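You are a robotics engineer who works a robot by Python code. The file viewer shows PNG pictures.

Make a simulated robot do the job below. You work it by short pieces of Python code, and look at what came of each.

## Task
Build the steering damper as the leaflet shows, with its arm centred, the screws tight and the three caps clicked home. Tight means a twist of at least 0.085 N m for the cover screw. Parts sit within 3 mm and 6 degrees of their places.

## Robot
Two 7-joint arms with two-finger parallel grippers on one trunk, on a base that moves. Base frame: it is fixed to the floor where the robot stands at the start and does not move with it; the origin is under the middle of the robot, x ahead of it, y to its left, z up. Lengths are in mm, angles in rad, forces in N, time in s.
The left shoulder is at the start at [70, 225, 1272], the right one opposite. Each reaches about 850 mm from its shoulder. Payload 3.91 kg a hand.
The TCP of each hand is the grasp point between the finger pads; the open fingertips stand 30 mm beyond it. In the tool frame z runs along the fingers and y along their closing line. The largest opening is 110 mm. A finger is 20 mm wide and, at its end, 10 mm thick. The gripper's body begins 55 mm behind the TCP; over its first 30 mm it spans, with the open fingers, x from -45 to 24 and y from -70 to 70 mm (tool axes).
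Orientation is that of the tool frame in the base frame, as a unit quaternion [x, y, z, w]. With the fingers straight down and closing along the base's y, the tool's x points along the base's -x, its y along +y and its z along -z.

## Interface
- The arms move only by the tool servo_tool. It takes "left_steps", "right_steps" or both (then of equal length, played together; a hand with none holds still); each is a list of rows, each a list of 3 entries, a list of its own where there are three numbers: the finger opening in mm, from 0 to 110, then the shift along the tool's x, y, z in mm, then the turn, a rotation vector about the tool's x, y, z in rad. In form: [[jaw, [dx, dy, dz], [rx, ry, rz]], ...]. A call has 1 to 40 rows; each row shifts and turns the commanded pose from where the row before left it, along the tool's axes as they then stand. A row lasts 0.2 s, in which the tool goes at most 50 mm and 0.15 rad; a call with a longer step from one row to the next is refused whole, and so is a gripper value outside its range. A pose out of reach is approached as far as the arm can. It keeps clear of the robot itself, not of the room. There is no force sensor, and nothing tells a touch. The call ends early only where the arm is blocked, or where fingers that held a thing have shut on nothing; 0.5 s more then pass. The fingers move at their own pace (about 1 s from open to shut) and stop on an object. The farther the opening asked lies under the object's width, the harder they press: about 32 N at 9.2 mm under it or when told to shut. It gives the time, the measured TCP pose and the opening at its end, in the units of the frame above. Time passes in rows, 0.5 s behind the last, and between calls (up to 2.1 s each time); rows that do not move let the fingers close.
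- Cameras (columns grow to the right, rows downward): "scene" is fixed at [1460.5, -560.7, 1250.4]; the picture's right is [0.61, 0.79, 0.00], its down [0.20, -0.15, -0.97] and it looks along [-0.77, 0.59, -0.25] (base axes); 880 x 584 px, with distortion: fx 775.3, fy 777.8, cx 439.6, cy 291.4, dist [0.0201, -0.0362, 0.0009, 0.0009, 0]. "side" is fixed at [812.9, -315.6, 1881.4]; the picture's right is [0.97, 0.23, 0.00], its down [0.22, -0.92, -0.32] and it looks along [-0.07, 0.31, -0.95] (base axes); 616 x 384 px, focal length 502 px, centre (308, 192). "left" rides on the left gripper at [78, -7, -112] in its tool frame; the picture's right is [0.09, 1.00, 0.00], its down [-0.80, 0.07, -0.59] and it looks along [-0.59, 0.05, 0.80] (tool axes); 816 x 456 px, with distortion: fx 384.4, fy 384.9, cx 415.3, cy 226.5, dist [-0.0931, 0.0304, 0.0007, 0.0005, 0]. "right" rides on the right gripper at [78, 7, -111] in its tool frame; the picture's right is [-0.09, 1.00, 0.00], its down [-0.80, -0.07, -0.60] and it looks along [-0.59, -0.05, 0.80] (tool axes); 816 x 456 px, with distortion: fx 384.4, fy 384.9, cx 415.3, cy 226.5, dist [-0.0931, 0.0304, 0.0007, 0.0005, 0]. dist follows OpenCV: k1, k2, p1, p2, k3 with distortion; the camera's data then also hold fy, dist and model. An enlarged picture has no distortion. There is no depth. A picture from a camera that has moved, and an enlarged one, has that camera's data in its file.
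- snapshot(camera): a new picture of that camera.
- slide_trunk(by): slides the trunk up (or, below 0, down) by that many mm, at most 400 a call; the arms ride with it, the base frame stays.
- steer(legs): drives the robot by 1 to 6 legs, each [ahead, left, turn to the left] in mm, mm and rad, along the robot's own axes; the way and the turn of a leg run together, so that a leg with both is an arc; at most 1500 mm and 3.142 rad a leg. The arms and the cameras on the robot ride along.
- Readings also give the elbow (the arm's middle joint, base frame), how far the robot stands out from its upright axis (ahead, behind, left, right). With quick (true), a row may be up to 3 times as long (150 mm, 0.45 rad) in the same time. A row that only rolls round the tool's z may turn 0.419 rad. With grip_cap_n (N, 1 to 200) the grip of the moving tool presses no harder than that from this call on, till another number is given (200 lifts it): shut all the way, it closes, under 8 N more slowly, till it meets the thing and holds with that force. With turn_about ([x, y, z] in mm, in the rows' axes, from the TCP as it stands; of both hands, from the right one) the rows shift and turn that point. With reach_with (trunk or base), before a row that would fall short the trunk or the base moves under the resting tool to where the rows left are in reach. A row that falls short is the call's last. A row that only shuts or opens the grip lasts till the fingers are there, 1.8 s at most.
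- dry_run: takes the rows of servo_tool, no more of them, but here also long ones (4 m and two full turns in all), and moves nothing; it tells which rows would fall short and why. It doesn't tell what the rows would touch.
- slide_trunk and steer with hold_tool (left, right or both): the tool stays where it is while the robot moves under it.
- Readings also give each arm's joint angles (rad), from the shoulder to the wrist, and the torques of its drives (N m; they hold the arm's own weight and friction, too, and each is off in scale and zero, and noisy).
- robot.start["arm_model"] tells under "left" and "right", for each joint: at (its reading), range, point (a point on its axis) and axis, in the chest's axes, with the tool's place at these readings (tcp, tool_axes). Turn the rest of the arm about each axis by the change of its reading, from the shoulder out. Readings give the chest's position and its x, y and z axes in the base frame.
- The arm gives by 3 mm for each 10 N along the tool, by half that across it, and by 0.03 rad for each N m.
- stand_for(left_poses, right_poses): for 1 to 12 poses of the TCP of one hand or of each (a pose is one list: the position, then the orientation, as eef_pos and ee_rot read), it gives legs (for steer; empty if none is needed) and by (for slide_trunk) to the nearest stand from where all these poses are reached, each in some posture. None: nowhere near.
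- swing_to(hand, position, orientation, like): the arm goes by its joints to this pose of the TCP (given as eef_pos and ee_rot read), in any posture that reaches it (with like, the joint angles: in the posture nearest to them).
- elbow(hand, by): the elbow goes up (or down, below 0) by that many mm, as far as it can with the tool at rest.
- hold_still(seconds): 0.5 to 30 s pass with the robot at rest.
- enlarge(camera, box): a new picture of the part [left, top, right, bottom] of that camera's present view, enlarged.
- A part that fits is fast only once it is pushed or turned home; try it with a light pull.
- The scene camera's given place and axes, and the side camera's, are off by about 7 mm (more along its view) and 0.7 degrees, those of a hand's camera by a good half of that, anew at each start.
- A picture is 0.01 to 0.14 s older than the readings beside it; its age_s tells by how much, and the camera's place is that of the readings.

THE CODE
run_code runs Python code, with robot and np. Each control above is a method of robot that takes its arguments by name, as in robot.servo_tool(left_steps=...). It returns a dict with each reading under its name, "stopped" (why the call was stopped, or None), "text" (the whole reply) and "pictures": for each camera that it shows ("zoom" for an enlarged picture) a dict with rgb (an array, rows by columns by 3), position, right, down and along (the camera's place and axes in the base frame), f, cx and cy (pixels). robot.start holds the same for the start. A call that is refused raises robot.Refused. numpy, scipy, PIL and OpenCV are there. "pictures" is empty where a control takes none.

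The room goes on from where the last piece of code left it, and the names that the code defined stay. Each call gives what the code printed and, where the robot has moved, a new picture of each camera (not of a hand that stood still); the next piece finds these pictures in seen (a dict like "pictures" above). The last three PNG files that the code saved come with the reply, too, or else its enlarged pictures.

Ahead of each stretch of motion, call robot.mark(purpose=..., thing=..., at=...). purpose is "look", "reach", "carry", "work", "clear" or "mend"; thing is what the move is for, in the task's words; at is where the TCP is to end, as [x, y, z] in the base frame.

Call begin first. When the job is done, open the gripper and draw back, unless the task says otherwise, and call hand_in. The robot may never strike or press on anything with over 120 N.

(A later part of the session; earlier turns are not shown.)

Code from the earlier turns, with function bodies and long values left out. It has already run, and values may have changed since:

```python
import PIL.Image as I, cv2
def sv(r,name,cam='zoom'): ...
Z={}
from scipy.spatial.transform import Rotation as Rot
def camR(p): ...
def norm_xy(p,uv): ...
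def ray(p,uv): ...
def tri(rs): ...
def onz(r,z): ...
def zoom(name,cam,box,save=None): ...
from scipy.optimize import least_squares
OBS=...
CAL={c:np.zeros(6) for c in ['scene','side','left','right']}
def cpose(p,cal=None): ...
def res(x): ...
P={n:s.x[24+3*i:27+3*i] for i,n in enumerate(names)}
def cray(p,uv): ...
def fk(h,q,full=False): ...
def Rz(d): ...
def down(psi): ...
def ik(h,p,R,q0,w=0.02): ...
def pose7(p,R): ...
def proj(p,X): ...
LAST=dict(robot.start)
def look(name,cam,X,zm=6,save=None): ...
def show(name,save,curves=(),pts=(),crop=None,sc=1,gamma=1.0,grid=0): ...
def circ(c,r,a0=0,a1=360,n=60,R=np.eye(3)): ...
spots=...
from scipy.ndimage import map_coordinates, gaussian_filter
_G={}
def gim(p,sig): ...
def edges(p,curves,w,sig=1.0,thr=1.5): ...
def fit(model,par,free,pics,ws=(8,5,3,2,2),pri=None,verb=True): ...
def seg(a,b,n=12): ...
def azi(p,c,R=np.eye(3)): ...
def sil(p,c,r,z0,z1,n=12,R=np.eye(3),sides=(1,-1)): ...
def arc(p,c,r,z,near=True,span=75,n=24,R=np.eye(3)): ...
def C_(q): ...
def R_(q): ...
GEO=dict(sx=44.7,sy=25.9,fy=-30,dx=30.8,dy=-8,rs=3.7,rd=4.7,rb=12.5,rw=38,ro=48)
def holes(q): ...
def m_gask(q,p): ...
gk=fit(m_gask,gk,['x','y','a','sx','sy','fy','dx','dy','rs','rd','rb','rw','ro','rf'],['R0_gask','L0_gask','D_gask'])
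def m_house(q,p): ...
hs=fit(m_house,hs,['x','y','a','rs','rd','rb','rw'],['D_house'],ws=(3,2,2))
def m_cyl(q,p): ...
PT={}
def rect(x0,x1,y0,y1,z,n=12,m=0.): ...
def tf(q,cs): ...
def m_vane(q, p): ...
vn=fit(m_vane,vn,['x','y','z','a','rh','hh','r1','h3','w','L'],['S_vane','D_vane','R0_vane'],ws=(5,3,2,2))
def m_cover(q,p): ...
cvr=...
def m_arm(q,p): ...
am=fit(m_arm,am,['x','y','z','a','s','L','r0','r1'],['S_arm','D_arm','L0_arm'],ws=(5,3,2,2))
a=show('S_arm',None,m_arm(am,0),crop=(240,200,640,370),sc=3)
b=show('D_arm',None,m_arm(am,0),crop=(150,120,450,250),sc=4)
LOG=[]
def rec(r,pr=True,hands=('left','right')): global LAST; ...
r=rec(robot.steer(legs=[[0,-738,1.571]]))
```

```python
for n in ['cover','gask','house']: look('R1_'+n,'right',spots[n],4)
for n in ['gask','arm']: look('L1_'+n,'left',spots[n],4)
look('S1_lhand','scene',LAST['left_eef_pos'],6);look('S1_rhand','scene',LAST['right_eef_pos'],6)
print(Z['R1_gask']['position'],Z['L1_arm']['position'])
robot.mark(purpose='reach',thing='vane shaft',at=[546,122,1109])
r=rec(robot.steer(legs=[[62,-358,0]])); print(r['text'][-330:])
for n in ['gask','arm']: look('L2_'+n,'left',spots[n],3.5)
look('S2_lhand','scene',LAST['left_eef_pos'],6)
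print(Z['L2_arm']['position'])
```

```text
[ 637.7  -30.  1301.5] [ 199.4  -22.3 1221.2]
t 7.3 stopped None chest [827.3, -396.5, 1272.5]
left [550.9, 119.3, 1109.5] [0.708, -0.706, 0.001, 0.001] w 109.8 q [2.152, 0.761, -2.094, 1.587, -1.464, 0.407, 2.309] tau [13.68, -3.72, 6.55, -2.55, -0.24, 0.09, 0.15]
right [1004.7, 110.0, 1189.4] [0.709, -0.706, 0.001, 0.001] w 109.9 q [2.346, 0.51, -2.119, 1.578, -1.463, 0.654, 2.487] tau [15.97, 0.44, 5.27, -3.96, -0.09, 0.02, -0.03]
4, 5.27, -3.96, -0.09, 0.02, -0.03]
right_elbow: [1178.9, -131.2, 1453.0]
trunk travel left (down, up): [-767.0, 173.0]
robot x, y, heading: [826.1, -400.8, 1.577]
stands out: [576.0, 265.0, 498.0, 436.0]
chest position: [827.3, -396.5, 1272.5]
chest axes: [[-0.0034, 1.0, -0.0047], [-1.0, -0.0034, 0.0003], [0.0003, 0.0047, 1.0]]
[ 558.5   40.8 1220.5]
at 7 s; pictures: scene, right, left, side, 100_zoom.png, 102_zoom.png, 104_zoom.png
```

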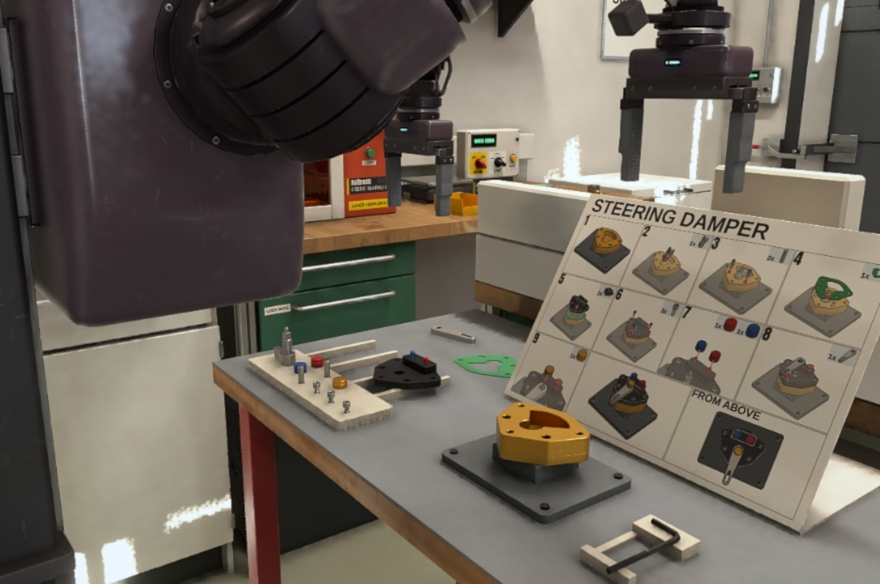

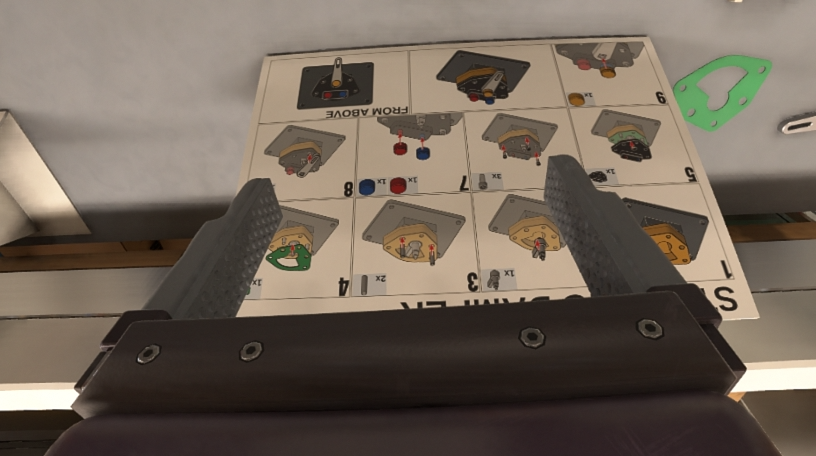

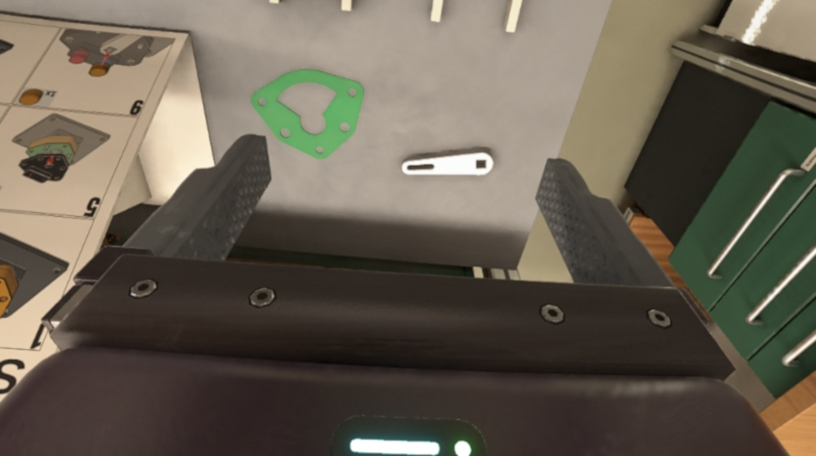

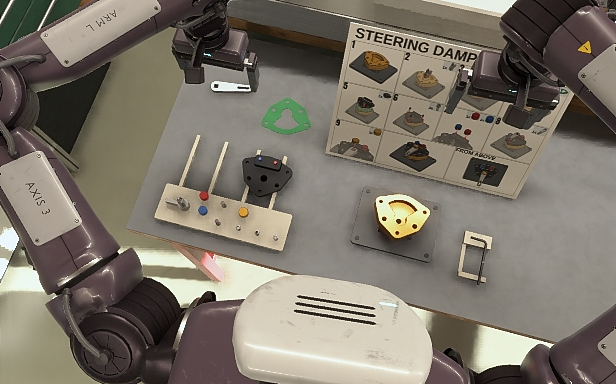

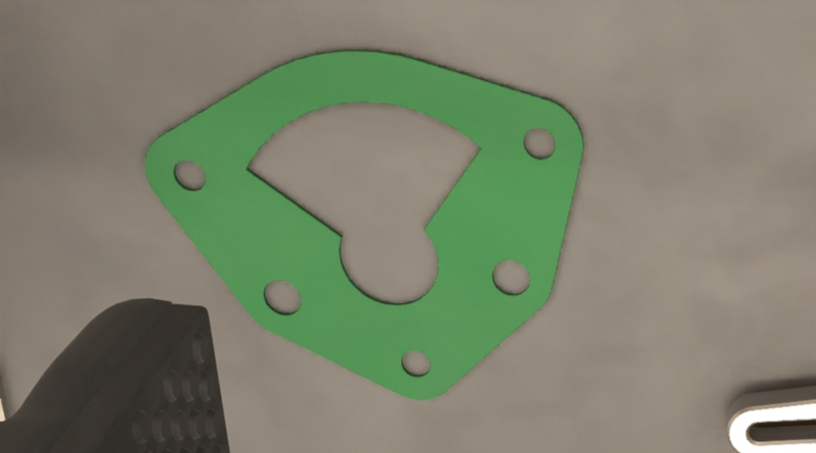

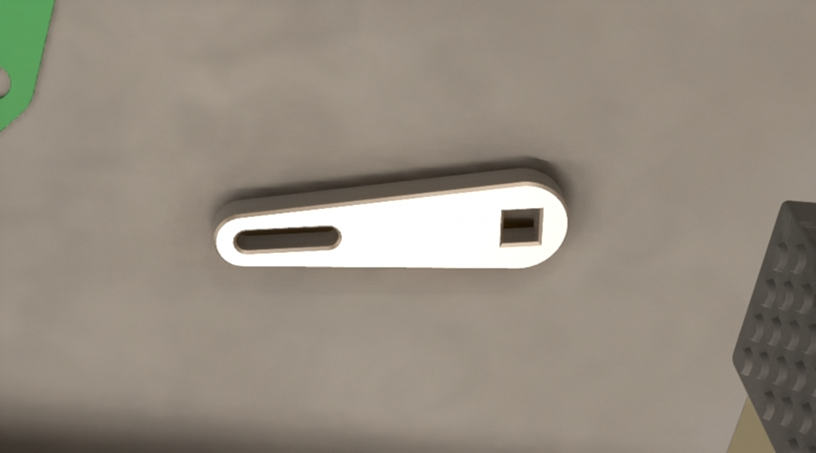

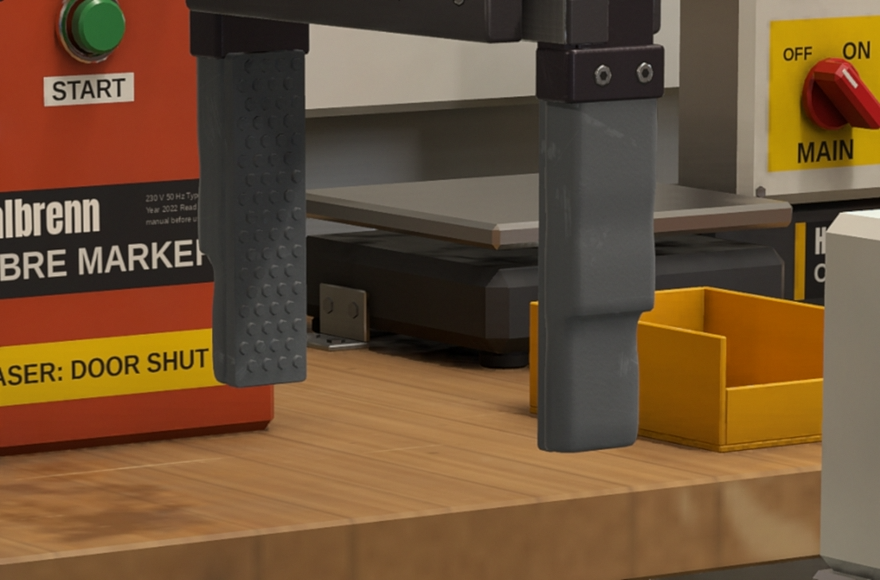

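```python
def tool(rd,h): return np.array(rd[h+'_eef_pos'],float),Rot.from_quat(rd[h+'_ee_rot']).as_matrix()
look('R2_gask','right',spots['gask'],4)
look('S2_rhand','scene',LAST['right_eef_pos'],5)
look('D2_lhand','side',LAST['left_eef_pos'],5)
for h,n in(('left','L2'),('right','R2')):
    t,R=tool(LAST,h)
    for s in(-1,1): look(n+'_f%d'%s,h,t+R@[0,55*s,18],4)
for n,h in [('L0_gask','left'),('L1_gask','left'),('L2_gask','left'),('R0_gask','right'),('R1_gask','right'),('R2_gask','right')]:
    t,R=tool(Z[n]['rd'],h); print(n,R.T@(Z[n]['position']-t),np.degrees(Rot.from_matrix(R.T@camR(Z[n])).as_rotvec()))
def fing(w,s,hw=10,zt=30,z0=0):
    y=s*w/2; return [seg((-hw+1.5,y,zt),(hw-1.5,y,zt),20),seg((hw,y,z0),(hw,y,zt-1.5),25),seg((-hw,y,z0),(-hw,y,zt-1.5),25)]
ims=[]
for h,n in(('left','L2'),('right','R2')):
    t,R=tool(LAST,h)
    ims.append(np.hstack([show(n+'_f%d'%s,None,[t+c@R.T for c in fing(109.8,s)],gamma=.7,crop=(130,0,690,453)) for s in(-1,1)]))
I.fromarray(np.vstack(ims)).save('a.png')
t,R=tool(LAST,'left');show('S2_lhand','b.png',[t+c@R.T for s in(-1,1) for c in fing(109.8,s)],gamma=.7)
```

```text
L0_gask [  76.8   -7.6 -111.8] [-29.43 -26.97  81.88]
L1_gask [  79.04   -7.99 -112.05] [-29.62 -26.99  81.87]
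L2_gask [  78.83   -7.38 -110.78] [-29.45 -27.07  81.84]
R0_gask [  77.32    7.02 -112.13] [-27.54 -30.32  91.35]
R1_gask [  77.83    7.97 -109.98] [-27.75 -30.23  91.51]
R2_gask [  78.39    7.33 -112.48] [-27.58 -30.18  91.48]
at 7 s; pictures: a.png, b.png
```

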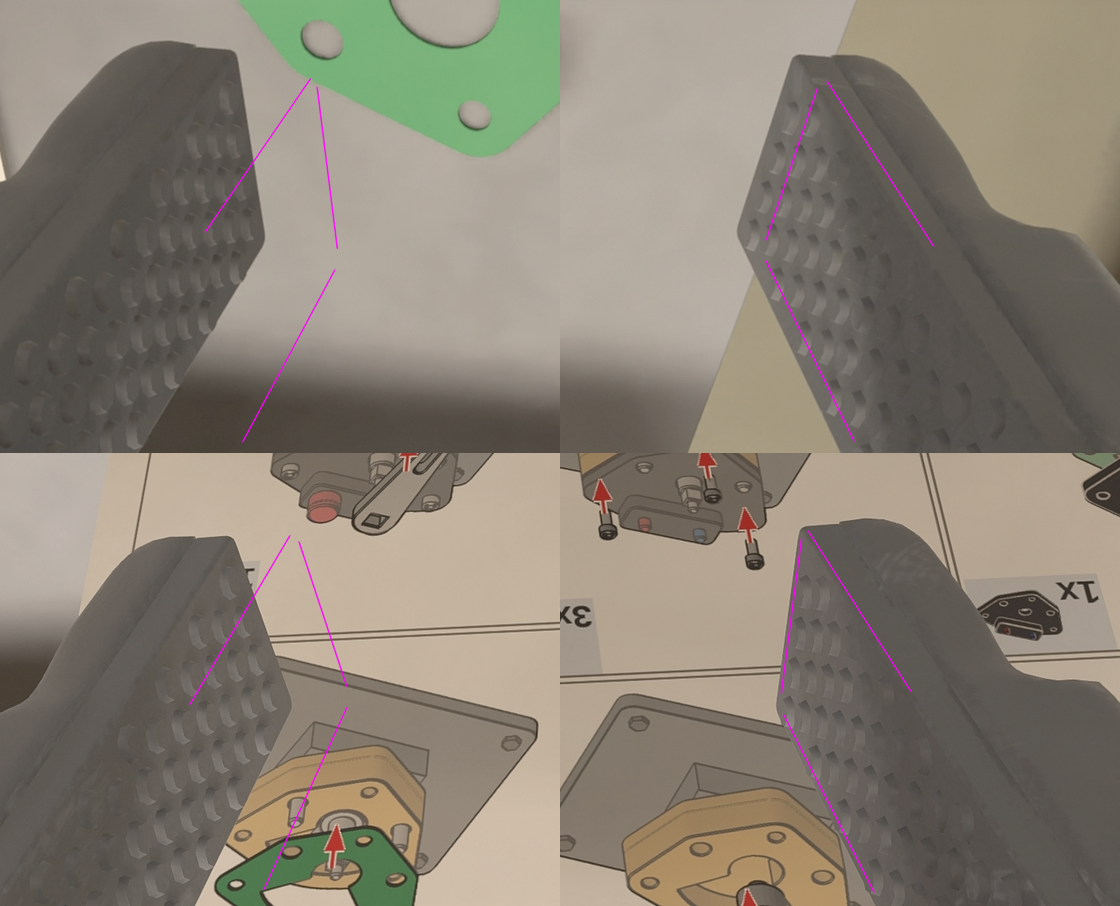

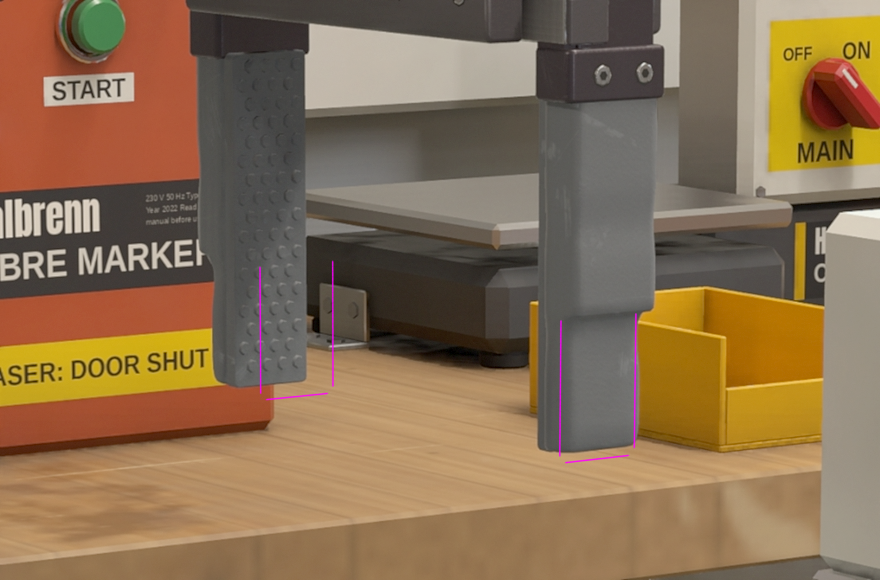

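```python
NOM=dict(sx=45.03,sy=26,fy=-30,dx=31,dy=-8)
for d in (gk,hs,cvr): d.update(NOM)
gk.update(rw=40,ro=52,rb=12.7,rs=3.9,rd=4.9); hs.update(rw=40.7,rb=13.45,rs=4.15,rd=5.15); cvr.update(bx=28,by0=23,by1=45,bh=12,px=17,py=34,ph=20.5)
def m_cover(q,p):
    cs=[circ(c,q['rd'] if k[0]=='d' else q['rs'],n=30) for k,c in holes(q).items()]+[circ((0,0,0),q['rb'],n=40)]
    return tf(q,cs)
def m_house(q,p):
    cs=[circ(c,q['rd'] if k[0]=='d' else q['rs'],n=30) for k,c in holes(q).items()]
    return tf(q,cs+[circ((0,0,0),q['rb'],150,390,40)])
PARTS={'gask':gk,'house':hs,'cover':cvr}; MOD={'gask':m_gask,'house':m_house,'cover':m_cover}
OB=[]  # (pic, kind, key, local, uv, sigma)
def coarse(model,q,p,rng=40):
    # whole-picture shift search of the model's outline
    g=np.linalg.norm(np.stack(np.gradient(gim(p,1.5),axis=(0,1))),axis=(0,3)); g=np.minimum(g,8); uv=proj(p,np.vstack(model(q,p)));best=(-1,)
    for dx in range(-rng,rng+1):
        for dy in range(-rng,rng+1):
            u=np.round(uv+[dx,dy]).astype(int);ok=(u[:,0]>=0)&(u[:,1]>=0)&(u[:,0]<g.shape[1])&(u[:,1]<g.shape[0])
            best=max(best,(g[u[ok,1],u[ok,0]].sum(),dx,dy))
    X=onz(cray(p,proj(p,C_(q))[0]+best[1:]),q['z']); return dict(q,x=X[0],y=X[1])
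def addpart(pic,key,rng=0,model=None,loc=None,sig=.5):
    p=Z[pic];q=dict(PARTS[key],tx=0,ty=0);model=model or MOD[key]
    if rng: q=coarse(model,q,p,rng)
    print(pic,end=' ');q=fit(model,q,['x','y','z','a','tx','ty'],[p],ws=(4,3,2,2),pri=dict(z=10,tx=2,ty=2))
    OB[:]=[o for o in OB if not(o[0]==pic and o[2]==key)]
    for c in (loc or holes(q).values()):
        uv=proj(p,tf(q,[c])[0])[0]
        if 0<uv[0]<p['rgb'].shape[1] and 0<uv[1]<p['rgb'].shape[0]: OB.append((pic,'part',key,np.array(c,float),uv,sig))
    return q
for n in Z:
    if 'rd' not in Z[n]: Z[n]['rd']=Z['L0_gask']['rd']
for pic in ['R0_gask','L0_gask','D_gask','S_house','D_house','S_cover','D_cover','R0_cover']: addpart(pic,pic.split('_')[1])
for pic in ['R1_gask','L1_gask','L2_gask','R2_gask','R1_cover','R1_house']: addpart(pic,pic.split('_')[1],45,sig=1 if pic=='L1_gask' else .5)
for k,a,b in OBS:
    if k in('vane_top','red','blue','gold','dow1','dow2','sc1','sc2','sc3','armsq','armslot','keylong','keyshort'): OB.append((a,'pt',k,None,np.array(b,float),1.0))
OB+=[('L2_arm','pt','armsq',None,np.array([521.5,227.5]),1),('L2_arm','pt','armslot',None,np.array([287,239.5]),1)]
for k,b in (('R',(536,265)),('L',(783,339)),('F',(775,253)),('dR',(647,247))): OB.append(('s_cover','part','gask',np.array(holes(gk)[k],float),np.array(b,float),1))
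for pic,h,s,a,b in [('L2_f-1','left',-1,(366,50),(396,243)),('L2_f1','left',1,(365,55),(306,236)),('R2_f-1','right',-1,(362,83),(422,255)),('R2_f1','right',1,(371,73),(346,255))]:
    OB+=[(pic,'fing',h,(1,s),np.array(a,float),1.5),(pic,'fing',h,(-1,s),np.array(b,float),1.5)]
HE={};NM={};ST={};FG=np.array([10,.3,30.])
def orth(R): u,s,vt=np.linalg.svd(R); return u@vt
for h,n,t0 in(('left','L0_gask',[78,-7,-112.]),('right','R0_gask',[78,7,-111.])):
    t,R=tool(Z[n]['rd'],h); NM[h]=np.r_[t0,Rot.from_matrix(R.T@orth(camR(Z[n]))).as_rotvec()]; HE[h]=NM[h].copy()
NM0={h:NM[h].copy() for h in NM}
rv=lambda v:cv2.Rodrigues(np.asarray(v,float))[0]
def lg(R): return Rot.from_matrix(R).as_rotvec()
def sm(R): return np.array([R[2,1]-R[1,2],R[0,2]-R[2,0],R[1,0]-R[0,1]])/2
def tpose(rd,h,p=None):
    t,R=tool(rd,h);k=(rd['t'],h)
    if k in ST: d=ST[k]; return t+d[:3],rv(d[3:])@R
    if p is not None:
        R2=orth(camR(p))@rv(NM[h][3:]).T; R=rv(sm(R2@R.T)*.6)@R; t=(t+p['position']-R@NM[h][:3])/2
    return t,R
def cpose(p):
    c=p['cam']
    if 'pose' in p: return p['pose']
    if c in('scene','side'):
        if 'R0' not in p: p['R0']=orth(camR(p))
        R=p['R0'];return p['position']+R@CAL[c][:3],R@rv(CAL[c][3:])
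    t,R=tpose(p['rd'],c,p); return t+R@HE[c][:3],R@rv(HE[c][3:])
TP={}  # points fixed in a tool
def BA(verb=True,only=None):
    global FG
    obs=[o for o in OB if only is None or Z[o[0]]['rd']['t']==only]
    pics=sorted({o[0] for o in obs}); sts={}
    for o in obs:
        p=Z[o[0]]
        if p['cam'] in HE: sts[(p['rd']['t'],p['cam'])]=(p['rd'],p)
    for o in obs:
        p=Z[o[0]]
        if o[1] in('fing','tool'): sts.setdefault((p['rd']['t'],o[2]),(p['rd'],None))
    for k in sts: ST.setdefault(k,np.zeros(6))
    PV={k:np.array([q['x'],q['y'],q['z'],q['a']],float) for k,q in PARTS.items() if any(o[2]==k for o in obs)}
    blocks=[ST[k] for k in sts]
    if only is None: blocks+=[CAL['scene'],CAL['side'],HE['left'],HE['right'],NM['left'],NM['right'],FG]+list(PV.values())+[P[k] for k in sorted({o[2] for o in obs if o[1]=='pt'})]+[TP[k] for k in sorted({o[3] for o in obs if o[1]=='tool'})]
    byp={a:[o for o in obs if o[0]==a] for a in pics}
    def f(x):
        i=0
        for b in blocks: b[:]=x[i:i+len(b)];i+=len(b)
        r=[]
        PR={k:rv([0,0,np.radians(v[3])]) for k,v in PV.items()}
        for a in pics:
            p=Z[a];X=[]
            for _,kind,key,loc,uv,sg in byp[a]:
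                if kind=='part': X.append(PV[key][:3]+PR[key]@loc)
                elif kind=='pt': X.append(P[key])
                else:
                    t,R=tpose(p['rd'],key); X.append(t+R@(TP[loc] if kind=='tool' else [loc[0]*FG[0],loc[1]*(p['rd'][key+'_gripper_width']/2+FG[1]),FG[2]]))
            r.append(((proj(p,X)-[o[4] for o in byp[a]])/np.array([o[5] for o in byp[a]])[:,None]).ravel())
        for k,(rd,p) in sts.items():
            h=k[1];r.append(ST[k]/[.5,.5,.5,.0015,.0015,.0015])
            if p is not None:
                t,R=tpose(rd,h); r+=[(t+R@NM[h][:3]-p['position'])/.5,sm(camR(p)@(R@rv(NM[h][3:])).T)/.0012]
        for c in('scene','side'): r+=[CAL[c]/[4,4,7,.007,.007,.007]]
        for h in HE: r+=[(HE[h]-NM[h])/[3,3,3,.005,.005,.005],(NM[h]-NM0[h])[:3]/.3]
        r.append((FG-[10,.3,30])/[.4,.4,.3])
        return np.concatenate(r)
    s=least_squares(f,np.concatenate(blocks),x_scale='jac',loss='soft_l1',f_scale=2.5,max_nfev=25); f(s.x)
    for k,v in PV.items(): PARTS[k].update(x=v[0],y=v[1],z=v[2],a=v[3])
    if verb:
        i=0;out=[]
        for a in pics: n=2*len(byp[a]);out.append((a,round(float(np.sqrt(np.mean(s.fun[i:i+n]**2))),1)));i+=n
        print([o for o in out if o[1]>1.3 or verb==2])
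        for k in list(sts)[-(99 if verb==2 else 0):]: 
            if verb==2 or k[0]==LAST['t']: print(k,ST[k][:3],ST[k][3:]*1000)
        if only is None:
            for c in('scene','side'): print(c,CAL[c][:3],np.degrees(CAL[c][3:]))
            for h in HE: print(h,HE[h][:3],np.degrees((HE[h]-NM[h])[3:]))
            print('FG',FG,{k:v for k,v in PV.items()})
BA(2)
for n in ('vane_top','dow1','sc1','armsq','keylong'): print(n,P[n])
ims=[]
for n,h in(('S_lhand','left'),('S1_lhand','left'),('S2_lhand','left'),('S_rhand','right'),('S1_rhand','right'),('S2_rhand','right')):
    t,R=tpose(Z[n]['rd'],h);ims.append(show(n,None,[t+c@R.T for s in(-1,1) for c in fing(109.8+2*FG[1],s,FG[0],FG[2])],gamma=.7,crop=(40,270,840,540),grid=20))
I.fromarray(np.hstack([np.vstack(ims[:3]),np.vstack(ims[3:])])).save('a.png')
```

```text
R0_gask {'x': 640.94, 'y': 192.37, 'z': 853.96, 'a': 190.17, 'tx': -0.21, 'ty': -0.01} med 0.09 n 353 / 361
L0_gask {'x': 640.68, 'y': 190.99, 'z': 854.93, 'a': 190.28, 'tx': 0.03, 'ty': 0.36} med 0.12 n 361 / 361
D_gask {'x': 639.79, 'y': 192.29, 'z': 853.22, 'a': 190.22, 'tx': -0.28, 'ty': 0.07} med 0.19 n 361 / 361
S_house {'x': 924.01, 'y': -10.43, 'z': 910.91, 'a': -1.59, 'tx': 0.01, 'ty': -0.11} med 0.03 n 263 / 265
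D_house {'x': 926.94, 'y': -11.43, 'z': 907.67, 'a': -1.53, 'tx': 0.09, 'ty': 0.28} med 0.03 n 265 / 265
S_cover {'x': 626.18, 'y': 25.28, 'z': 872.57, 'a': -1.64, 'tx': -0.05, 'ty': -0.19} med 0.24 n 265 / 265
D_cover {'x': 632.69, 'y': 21.09, 'z': 873.76, 'a': -1.61, 'tx': 0.14, 'ty': 0.1} med 0.24 n 265 / 265
R0_cover {'x': 633.56, 'y': 20.71, 'z': 875.44, 'a': -1.63, 'tx': -0.29, 'ty': -0.02} med 0.11 n 249 / 265
R1_gask {'x': np.float64(646.62), 'y': np.float64(193.78), 'z': 854.21, 'a': 189.94, 'tx': -0.11, 'ty': -0.56} med 0.21 n 361 / 361
L1_gask {'x': np.float64(649.31), 'y': np.float64(192.89), 'z': 854.68, 'a': 190.38, 'tx': 0.01, 'ty': -0.0} med 0.01 n 211 / 361
L2_gask {'x': np.float64(648.77), 'y': np.float64(193.04), 'z': 852.8, 'a': 190.14, 'tx': 0.07, 'ty': -0.54} med 0.14 n 361 / 361
R2_gask {'x': np.float64(646.69), 'y': np.float64(193.18), 'z': 853.9, 'a': 190.16, 'tx': -0.08, 'ty': -0.26} med 0.03 n 361 / 361
R1_cover {'x': np.float64(639.14), 'y': np.float64(22.48), 'z': 875.37, 'a': -1.65, 'tx': -0.23, 'ty': -0.15} med 0.24 n 235 / 265
R1_house {'x': np.float64(932.6), 'y': np.float64(-11.19), 'z': 912.33, 'a': -1.64, 'tx': 0.1, 'ty': 0.02} med 0.07 n 235 / 265
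[('D_cover', 0.3), ('D_gask', 0.2), ('D_house', 0.3), ('L0_gask', 0.5), ('L1_gask', 0.2), ('L2_arm', 0.5), ('L2_f-1', 0.2), ('L2_f1', 0.4), ('L2_gask', 0.5), ('R0_cover', 0.3), ('R0_gask', 0.3), ('R1_cover', 0.5), ('R1_gask', 0.3), ('R1_house', 0.3), ('R2_f-1', 0.4), ('R2_f1', 0.7), ('R2_gask', 0.4), ('S_cover', 1.1), ('S_house', 0.2), ('d_cover', 0.7), ('d_key', 0.9), ('d_tray', 0.6), ('l0_a', 0.9), ('r0_a', 0.5), ('r0_b', 0.7), ('s_cover', 0.7), ('s_key', 0.3), ('s_tray', 0.6)]
(0.0, 'right') [ 0.43 -0.39  0.31] [-2.19  0.39 -0.2 ]
(0.0, 'left') [ 0.71 -0.33  0.07] [-0.36  1.08 -0.57]
(4.4, 'right') [-0.68  0.16 -0.38] [ 0.74  0.82 -0.03]
(4.4, 'left') [ 0.07 -0.2   0.07] [1.17 2.07 0.68]
(7.3, 'left') [ 0.06 -0.3  -0.33] [ 0.69 -0.37 -0.47]
(7.3, 'right') [ 0.01 -0.33  0.79] [-1.09  0.34 -0.08]
scene [  8.68   1.24 -10.04] [ 0.24  0.49 -0.25]
side [-1.72 -0.93  2.93] [-0.11  0.11  0.25]
left [  73.78   -3.56 -109.26] [-0.17  0.08  0.02]
right [  79.74   10.11 -106.55] [0.27 0.16 0.08]
FG [ 9.82  1.15 29.77] {'gask': array([643.22, 195.64, 852.21, 190.14]), 'house': array([929.9 ,  -9.34, 908.69,  -1.67]), 'cover': array([635.75,  24.39, 872.5 ,  -1.71])}
vane_top [487.6  -70.84 918.71]
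dow1 [567.2  -91.49 887.05]
sc1 [612.26 -92.95 877.26]
armsq [469.06 222.83 860.42]
keylong [1110.84  -95.42  865.15]
at 7 s; pictures: a.png
```

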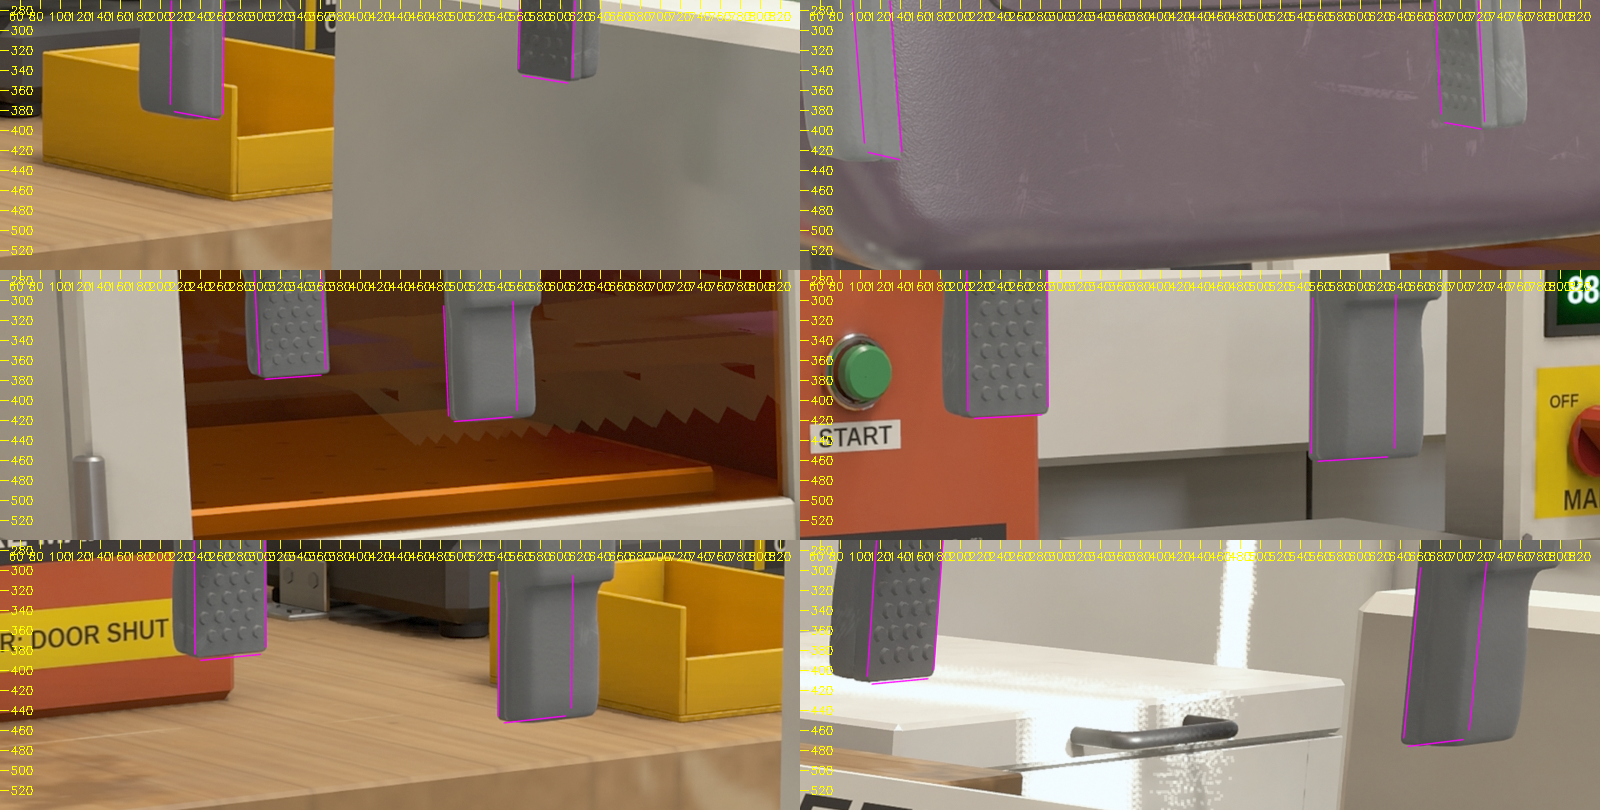

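```python
def addfing(pic,h,sides=(-1,1),ws=(5,3,2)):
    p=Z[pic];t,R=tpose(p['rd'],h);w=p['rd'][h+'_gripper_width']/2+FG[1]
    OB[:]=[o for o in OB if not(o[0]==pic and o[1]=='fing')]
    for s in sides:
        c=proj(p,t+R@[0,s*(w+5),30])[0]; e=max((-1,1),key=lambda e:np.linalg.norm(proj(p,t+R@[e*10,s*w,30])[0]-c))
        Rc=cpose(p)[1]
        def m(q,p): return [t+Rc@[q['u'],q['v'],0]+c@R.T for c in (seg((-7,s*w,FG[2]),(7,s*w,FG[2]),20),seg((e*FG[0],s*w,8),(e*FG[0],s*w,28),25))]
        q=fit(m,dict(u=0,v=0),['u','v'],[p],ws=ws,verb=False)
        OB.append((pic,'fing',h,(e,s),proj(p,t+Rc@[q['u'],q['v'],0]+R@[e*FG[0],s*w,FG[2]])[0],1.5))
for n,h in(('S_lhand','left'),('S1_lhand','left'),('S2_lhand','left'),('S_rhand','right'),('S1_rhand','right'),('S2_rhand','right')): addfing(n,h)
BA()
from scipy.spatial.transform import Slerp
from scipy.ndimage import gaussian_filter1d
CMD={h:list(tpose(LAST,h))+[110.] for h in('left','right')}
def bez(ctrl,n=200):
    from scipy.interpolate import BSpline
    c=np.array(ctrl,float);k=min(3,len(c)-1);t=np.r_[[0]*k,np.linspace(0,1,len(c)-k+1),[1]*k]
    return BSpline(t,c,k)(np.linspace(0,1,n))
def path(start,p,R=None,jaw=None,via=(),v=42,w=.135,n=None,rspan=(0,1),jspan=(0,.7),turn=None):
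    # smooth stretch from start=(p,R,jaw); via are spline control points; returns list of (p,R,jaw)
    p0,R0,j0=start;R=R0 if R is None else R;jaw=j0 if jaw is None else jaw
    c=bez([p0,*via,p]);L=np.r_[0,np.cumsum(np.linalg.norm(np.diff(c,axis=0),axis=1))]+np.linspace(0,1e-9,len(c))
    tz=np.array([0,0,np.radians(turn or 0)]);d=lg(rv(tz).T@R@R0.T)
    def ease(u,a=.22):
        u=np.clip(u,0,1);return np.where(u<a,u*u/(2*a),np.where(u>1-a,1-a-(1-u)**2/(2*a),u-a/2))/(1-a)
    k=n or 1
    while True:
        u=np.arange(k+1)/k;s=ease(u)*L[-1];e=ease((u-rspan[0])/(rspan[1]-rspan[0]),.15)
        if np.diff(s).max()<=v and np.diff(e).max()*np.linalg.norm(d+tz)<=w: break
        k+=1
    return [(np.array([np.interp(s[i],L,c[:,a]) for a in range(3)]),rv(tz*e[i])@rv(d*e[i])@R0,j0+(jaw-j0)*float(np.clip((u[i]-jspan[0])/(jspan[1]-jspan[0]),0,1))) for i in range(1,k+1)]
def torows(start,ps):
    rows=[];p0,R0,_=start
    for p,R,j in ps:
        rows.append([round(float(j),2),[round(float(x),4) for x in R0.T@(p-p0)],[round(float(x),6) for x in lg(R0.T@R)]]);p0,R0=p,R
    return rows
def run(left=None,right=None,pr=True,**kw):
    d={h:list(x) for h,x in(('left',left),('right',right)) if x};n=max(map(len,d.values()))
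    for h in d: d[h]+=[d[h][-1]]*(n-len(d[h]))
    r=robot.servo_tool(**{h+'_steps':torows(CMD[h],d[h]) for h in d},**kw);rec(r,False)
    extra=[l for l in r['text'].split('\n') if not l.startswith(('t:','left_','right_','trunk','robot x','stands','chest'))]
    if pr or r['stopped'] or extra: print('t',r['t'],'rows',n,'stopped',r['stopped'],extra,'chest z',r['chest position'][2])
    for h in d:
        CMD[h]=list(d[h][-1]);t,R=tool(r,h);LOG[-1]['cmd_'+h]=list(CMD[h])
        if pr: print(' ',h,t,'err',t-CMD[h][0],'rot mrad',1000*lg(R@CMD[h][1].T),'w',r[h+'_gripper_width'],'\n   q',r[h+'_joint angles'],'tau',r[h+'_joint torques'])
    return r
def dry(left=None,right=None):
    d={h:list(x) for h,x in(('left',left),('right',right)) if x};n=max(map(len,d.values()))
    for h in d: d[h]+=[d[h][-1]]*(n-len(d[h]))
    t=robot.dry_run(**{h+'_steps':torows(CMD[h],d[h]) for h in d})['text'];print('dry',n,t);return t
V=lambda *a:np.array(a,float)
print(P['vane_top'])
tg=V(P['vane_top'][0],P['vane_top'][1]-.3,965)
ps=path(CMD['left'],tg,down(87),34,via=[tg+V(10,30,110)])
dry(ps)
```

```text
[('S_lhand', 1.4)]
(7.3, 'left') [ 0.04 -0.26 -0.37] [ 0.84  0.47 -0.21]
(7.3, 'right') [ 0.1  -0.2   0.69] [-0.8   1.17 -0.25]
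scene [ 10.12   1.12 -10.17] [ 0.23  0.42 -0.24]
side [-1.33 -1.47  3.04] [-0.13  0.1   0.19]
left [  73.72   -3.44 -109.04] [-0.16  0.09 -0.01]
right [  79.7    10.1  -106.28] [0.23 0.17 0.02]
FG [ 9.86  1.09 29.93] {'gask': array([643.1 , 195.73, 852.02, 190.19]), 'house': array([930.02,  -8.88, 908.49,  -1.61]), 'cover': array([635.81,  24.47, 872.31,  -1.64])}
[487.72 -70.96 918.59]
dry 8 every row is in reach
at 7 s; pictures: scene, side
```

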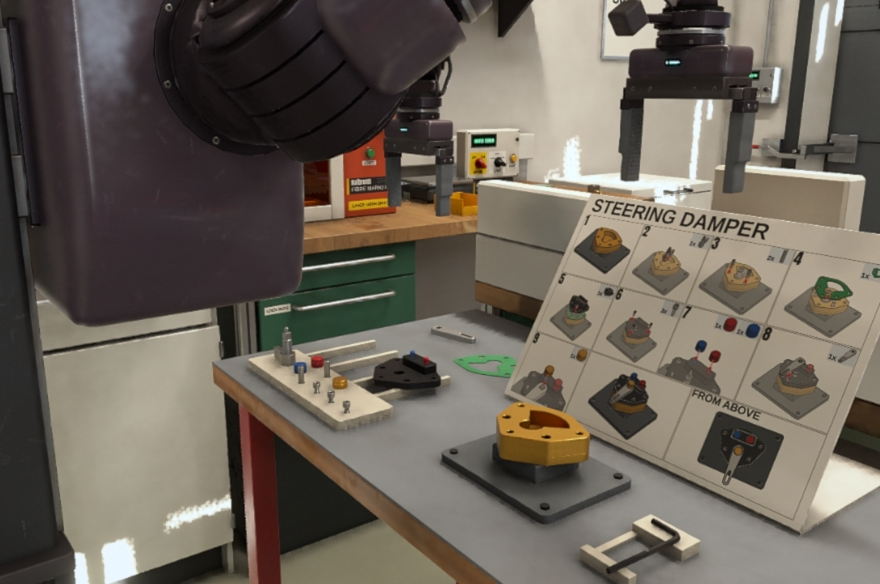

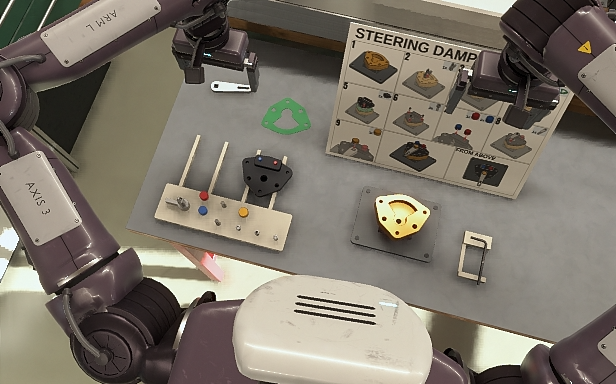

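```python
robot.mark(purpose='reach',thing='vane shaft',at=[487.7,-71.2,915])
r=run(ps)
vn.update(x=487.7,y=-71.3,z=863.5,L=39)
look('L3_vane','left',V(487.7,-71.3,905),3);look('S3_vane','scene',V(487.7,-71.3,915),6)
t,R=tpose(LAST,'left',Z['L3_vane']);w=LAST['left_gripper_width']
fg=[t+c@R.T for s in(-1,1) for c in fing(w+2*FG[1],s,FG[0],FG[2])]
show('L3_vane','a.png',m_vane(vn,Z['L3_vane'])+fg);show('S3_vane','b.png',m_vane(vn,Z['S3_vane'])+fg)
```

```text
t 9.9 rows 8 stopped None ["left joints allow a turn about the tool's z of: [5.236, -0.698]"] chest z 1270.6
  left [488.7 -71.  964.8] err [ 0.98  0.26 -0.2 ] rot mrad [ 1.3  -4.28  4.28] w 34.4 
   q [2.227, 1.447, -2.423, 2.251, -1.363, -0.068, 2.285] tau [6.87, -9.04, 5.93, 0.93, -0.22, 0.28, 0.15]
Traceback (most recent call last):
  File "code19", line 5, in <module>
    look('L3_vane','left',V(487.7,-71.3,905),3);look('S3_vane','scene',V(487.7,-71.3,915),6)
    ~~~~^^^^^^^^^^^^^^^^^^^^^^^^^^^^^^^^^^^^^^^
  File "code11", line 11, in look
    H,W=p['rgb'].shape[:2]; u,v=proj(p,X)[0]; w=W/zm/1.125/2;h=H/zm/1.14/2
                                ~~~~^^^^^
  File "code11", line 3, in proj
    o,R=cpose(p); v=(np.asarray(X,float).reshape(-1,3)-o)@R; x=v[:,0]/v[:,2];y=v[:,1]/v[:,2]
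        ~~~~~^^^
  File "code17", line 60, in cpose
    t,R=tpose(p['rd'],c,p); return t+R@HE[c][:3],R@rv(HE[c][3:])
              ~^^^^^^
KeyError: 'rd'
at 10 s; pictures: scene, left, side
```

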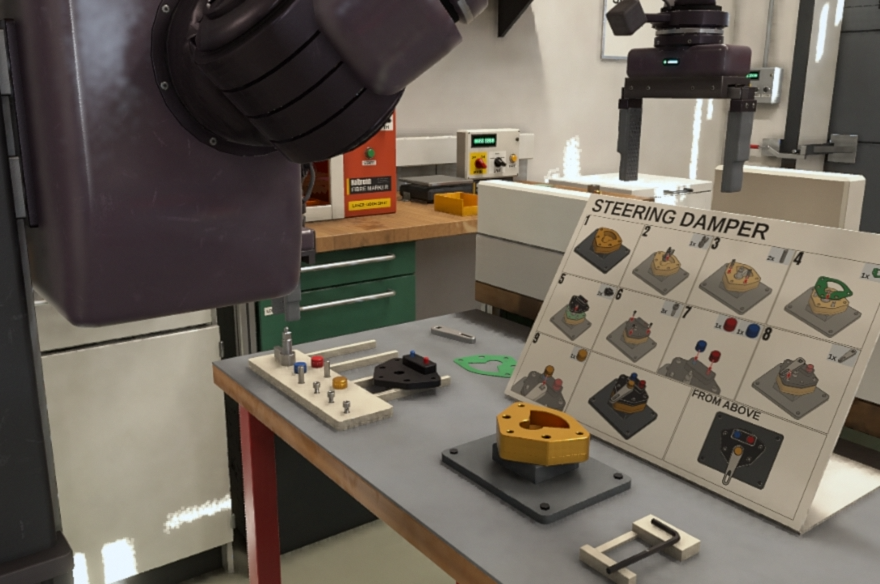

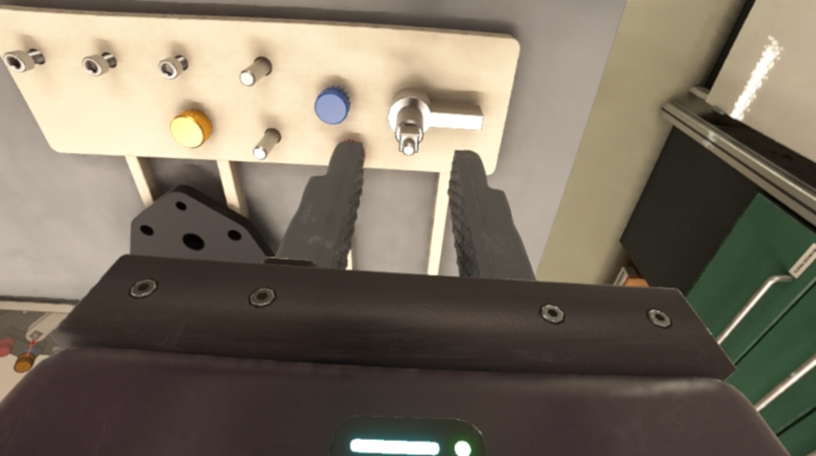

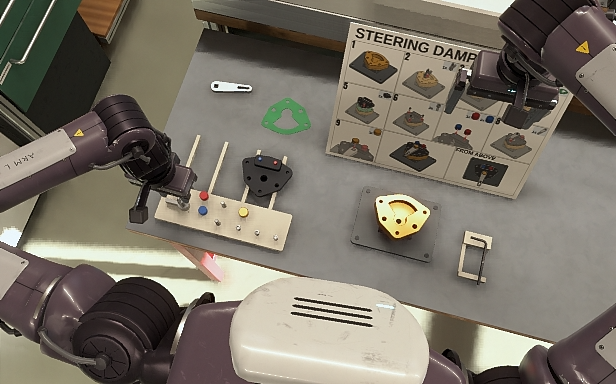

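```python
def rdnow(): return {k:v for k,v in LAST.items() if k not in('pictures','text','arm_model')}
def snap(name,cam):
    p=robot.snapshot(camera=cam)['pictures'][cam];p['cam']=cam;p['rd']=rdnow()
    if name: Z[name]=p
    return p
def look(name,cam,X,zm=6,save=None):
    p=snap(None,cam)
    H,W=p['rgb'].shape[:2]; u,v=proj(p,X)[0]; w=W/zm/1.125/2;h=H/zm/1.14/2
    u=np.clip(u,w,W-w);v=np.clip(v,h,H-h)
    zoom(name,cam,[u-w,v-h,u+w,v+h],save); Z[name]['rd']=rdnow()
    return Z[name]
def fgs(p,h='left'):
    t,R=tpose(p['rd'],h,p if p['cam']==h else None);return [(t+c@R.T,1) for s in(-1,1) for c in fing(p['rd'][h+'_gripper_width']+2*FG[1],s,FG[0],FG[2])]
look('L3_vane','left',V(500,-65,895),3);look('S3_vane','scene',V(487.7,-71.3,915),6)
look('L3_cover','left',V(636,10,872),4);look('L3_tray','left',V(610,-75,875),2.6)
addpart('L3_cover','cover',15,model=lambda q,p:m_cover(q,p)[2:],loc=list(holes(cvr).values())[2:],sig=1)
addfing('S3_vane','left')
BA(only=LAST['t'])
show('L3_vane','a.png',m_vane(vn,Z['L3_vane'])+fgs(Z['L3_vane']),[P[k] for k in('blue','red')]);show('S3_vane','b.png',m_vane(vn,Z['S3_vane'])+fgs(Z['S3_vane']),crop=(290,100,600,560),sc=1.5)
show('L3_tray','c.png',[circ(P[k],r) for k,r in dict(dow1=3,dow2=3,gold=8.7,sc1=4.4,sc2=4.4,sc3=4.4).items()])
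```

```text
L3_cover {'x': np.float64(637.33), 'y': np.float64(24.0), 'z': np.float64(872.37), 'a': np.float64(-1.36), 'tx': 0.04, 'ty': 0.34} med 0.18 n 205 / 205
[('S3_vane', 3.0)]
(9.9, 'left') [-0.1  -0.1   0.04] [0.51 1.42 1.4 ]
at 10 s; pictures: a.png, b.png, c.png
```

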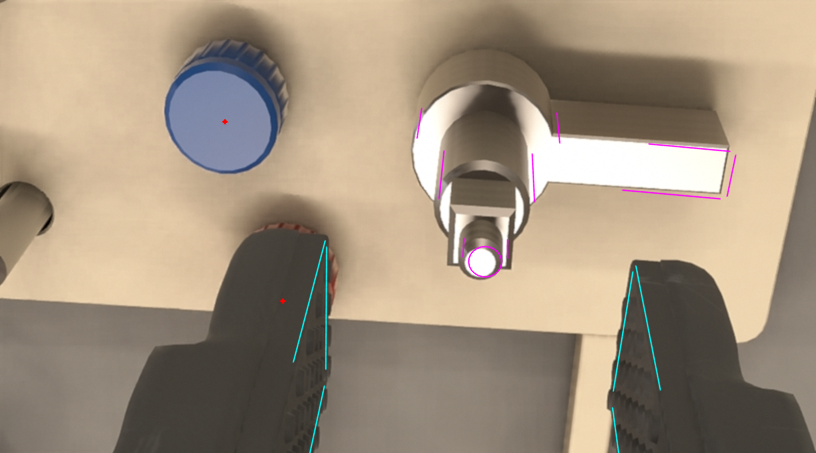

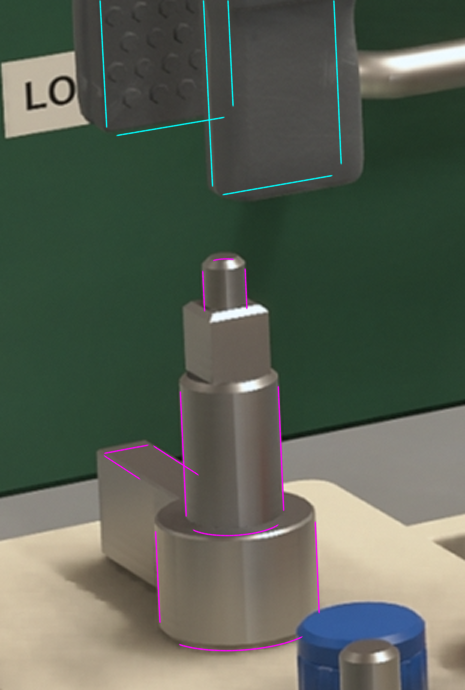

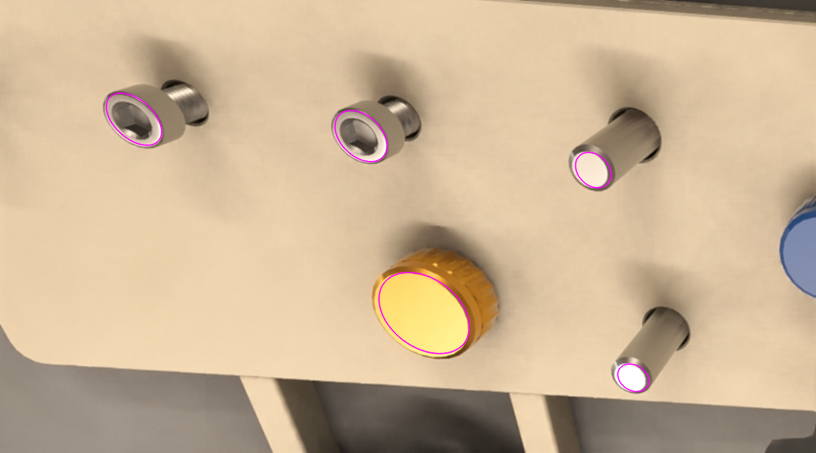

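```python
def addtop(pic,k,r,sig=.7,ws=(4,3,2)):
    p=Z[pic];q=fit(lambda q,p:[circ(C_(q),q['r'])],dict(x=P[k][0],y=P[k][1],z=P[k][2],r=r),['x','y','r'],[p],ws=ws,verb=False)
    OB[:]=[o for o in OB if not(o[0]==pic and o[2]==k)];OB.append((pic,'pt',k,None,proj(p,C_(q))[0],sig));print(k,C_(q)-P[k],round(q['r'],2))
for k,r_ in dict(dow1=3,dow2=3,gold=8.7).items(): addtop('L3_tray',k,r_)
addtop('L3_vane','blue',8);addtop('L3_vane','vane_top',1.8)
OB[:]=[o for o in OB if not(o[0]=='S3_vane' and o[3][1]==1)]
BA()
def here(h='left',p=None):
    t,R=tpose(LAST,h,p);CMD[h]=[t,R,CMD[h][2]];return CMD[h]
def stay(s,jaw=None,n=1): return [(s[0],s[1],s[2] if jaw is None else jaw)]*n
print(P['vane_top'],tpose(LAST,'left')[0])
CMD['left'][0]=tpose(LAST,'left')[0]
ps=path(CMD['left'],V(*P['vane_top'][:2],915),jaw=26,v=20);ps+=stay(ps[-1],0)
r=run(ps)
look('L4_vane','left',V(500,-65,895),3);look('S4_vane','scene',V(487.7,-71.3,895),6)
show('L4_vane','a.png',m_vane(vn,Z['L4_vane'])+fgs(Z['L4_vane']),[P[k] for k in('blue','red')]);show('S4_vane','b.png',m_vane(vn,Z['S4_vane'])+fgs(Z['S4_vane']),crop=(290,100,600,460),sc=1.5)
```

```text
dow1 [ 0.53 -0.05  0.  ] 3.03
dow2 [ 0.58 -0.07  0.  ] 3.02
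gold [0.68 0.43 0.  ] 9.03
blue [0.72 0.37 0.  ] 8.28
vane_top [ 0.62 -0.22  0.  ] 2.06
[('S3_vane', 3.4)]
(9.9, 'left') [-0.22 -0.2  -0.02] [0.75 0.71 0.5 ]
scene [ 10.5    0.7  -10.25] [ 0.21  0.4  -0.23]
side [-1.21 -1.18  3.06] [-0.12  0.1   0.17]
left [  73.77   -3.23 -109.14] [-0.13  0.04 -0.01]
right [  79.71   10.07 -106.32] [ 0.24  0.16 -0.  ]
FG [ 9.88  1.12 29.93] {'gask': array([643.34, 195.65, 852.12, 190.21]), 'house': array([930.26,  -8.9 , 908.71,  -1.59]), 'cover': array([636.1 ,  24.37, 872.48,  -1.62])}
[488.2  -71.25 918.66] [488.48 -71.2  964.78]
t 11.8 rows 5 stopped None ["left joints allow a turn about the tool's z of: [5.236, -0.698]"] chest z 1272.2
  left [488.  -71.1 915.4] err [-0.2   0.15  0.4 ] rot mrad [ 1.45  1.38 -1.38] w 13.0 
   q [1.829, 1.424, -2.203, 2.178, -1.234, -0.185, 2.224] tau [6.77, -3.96, 5.79, 1.77, -0.33, 0.09, 0.14]
at 12 s; pictures: scene, left, side, a.png, b.png
```

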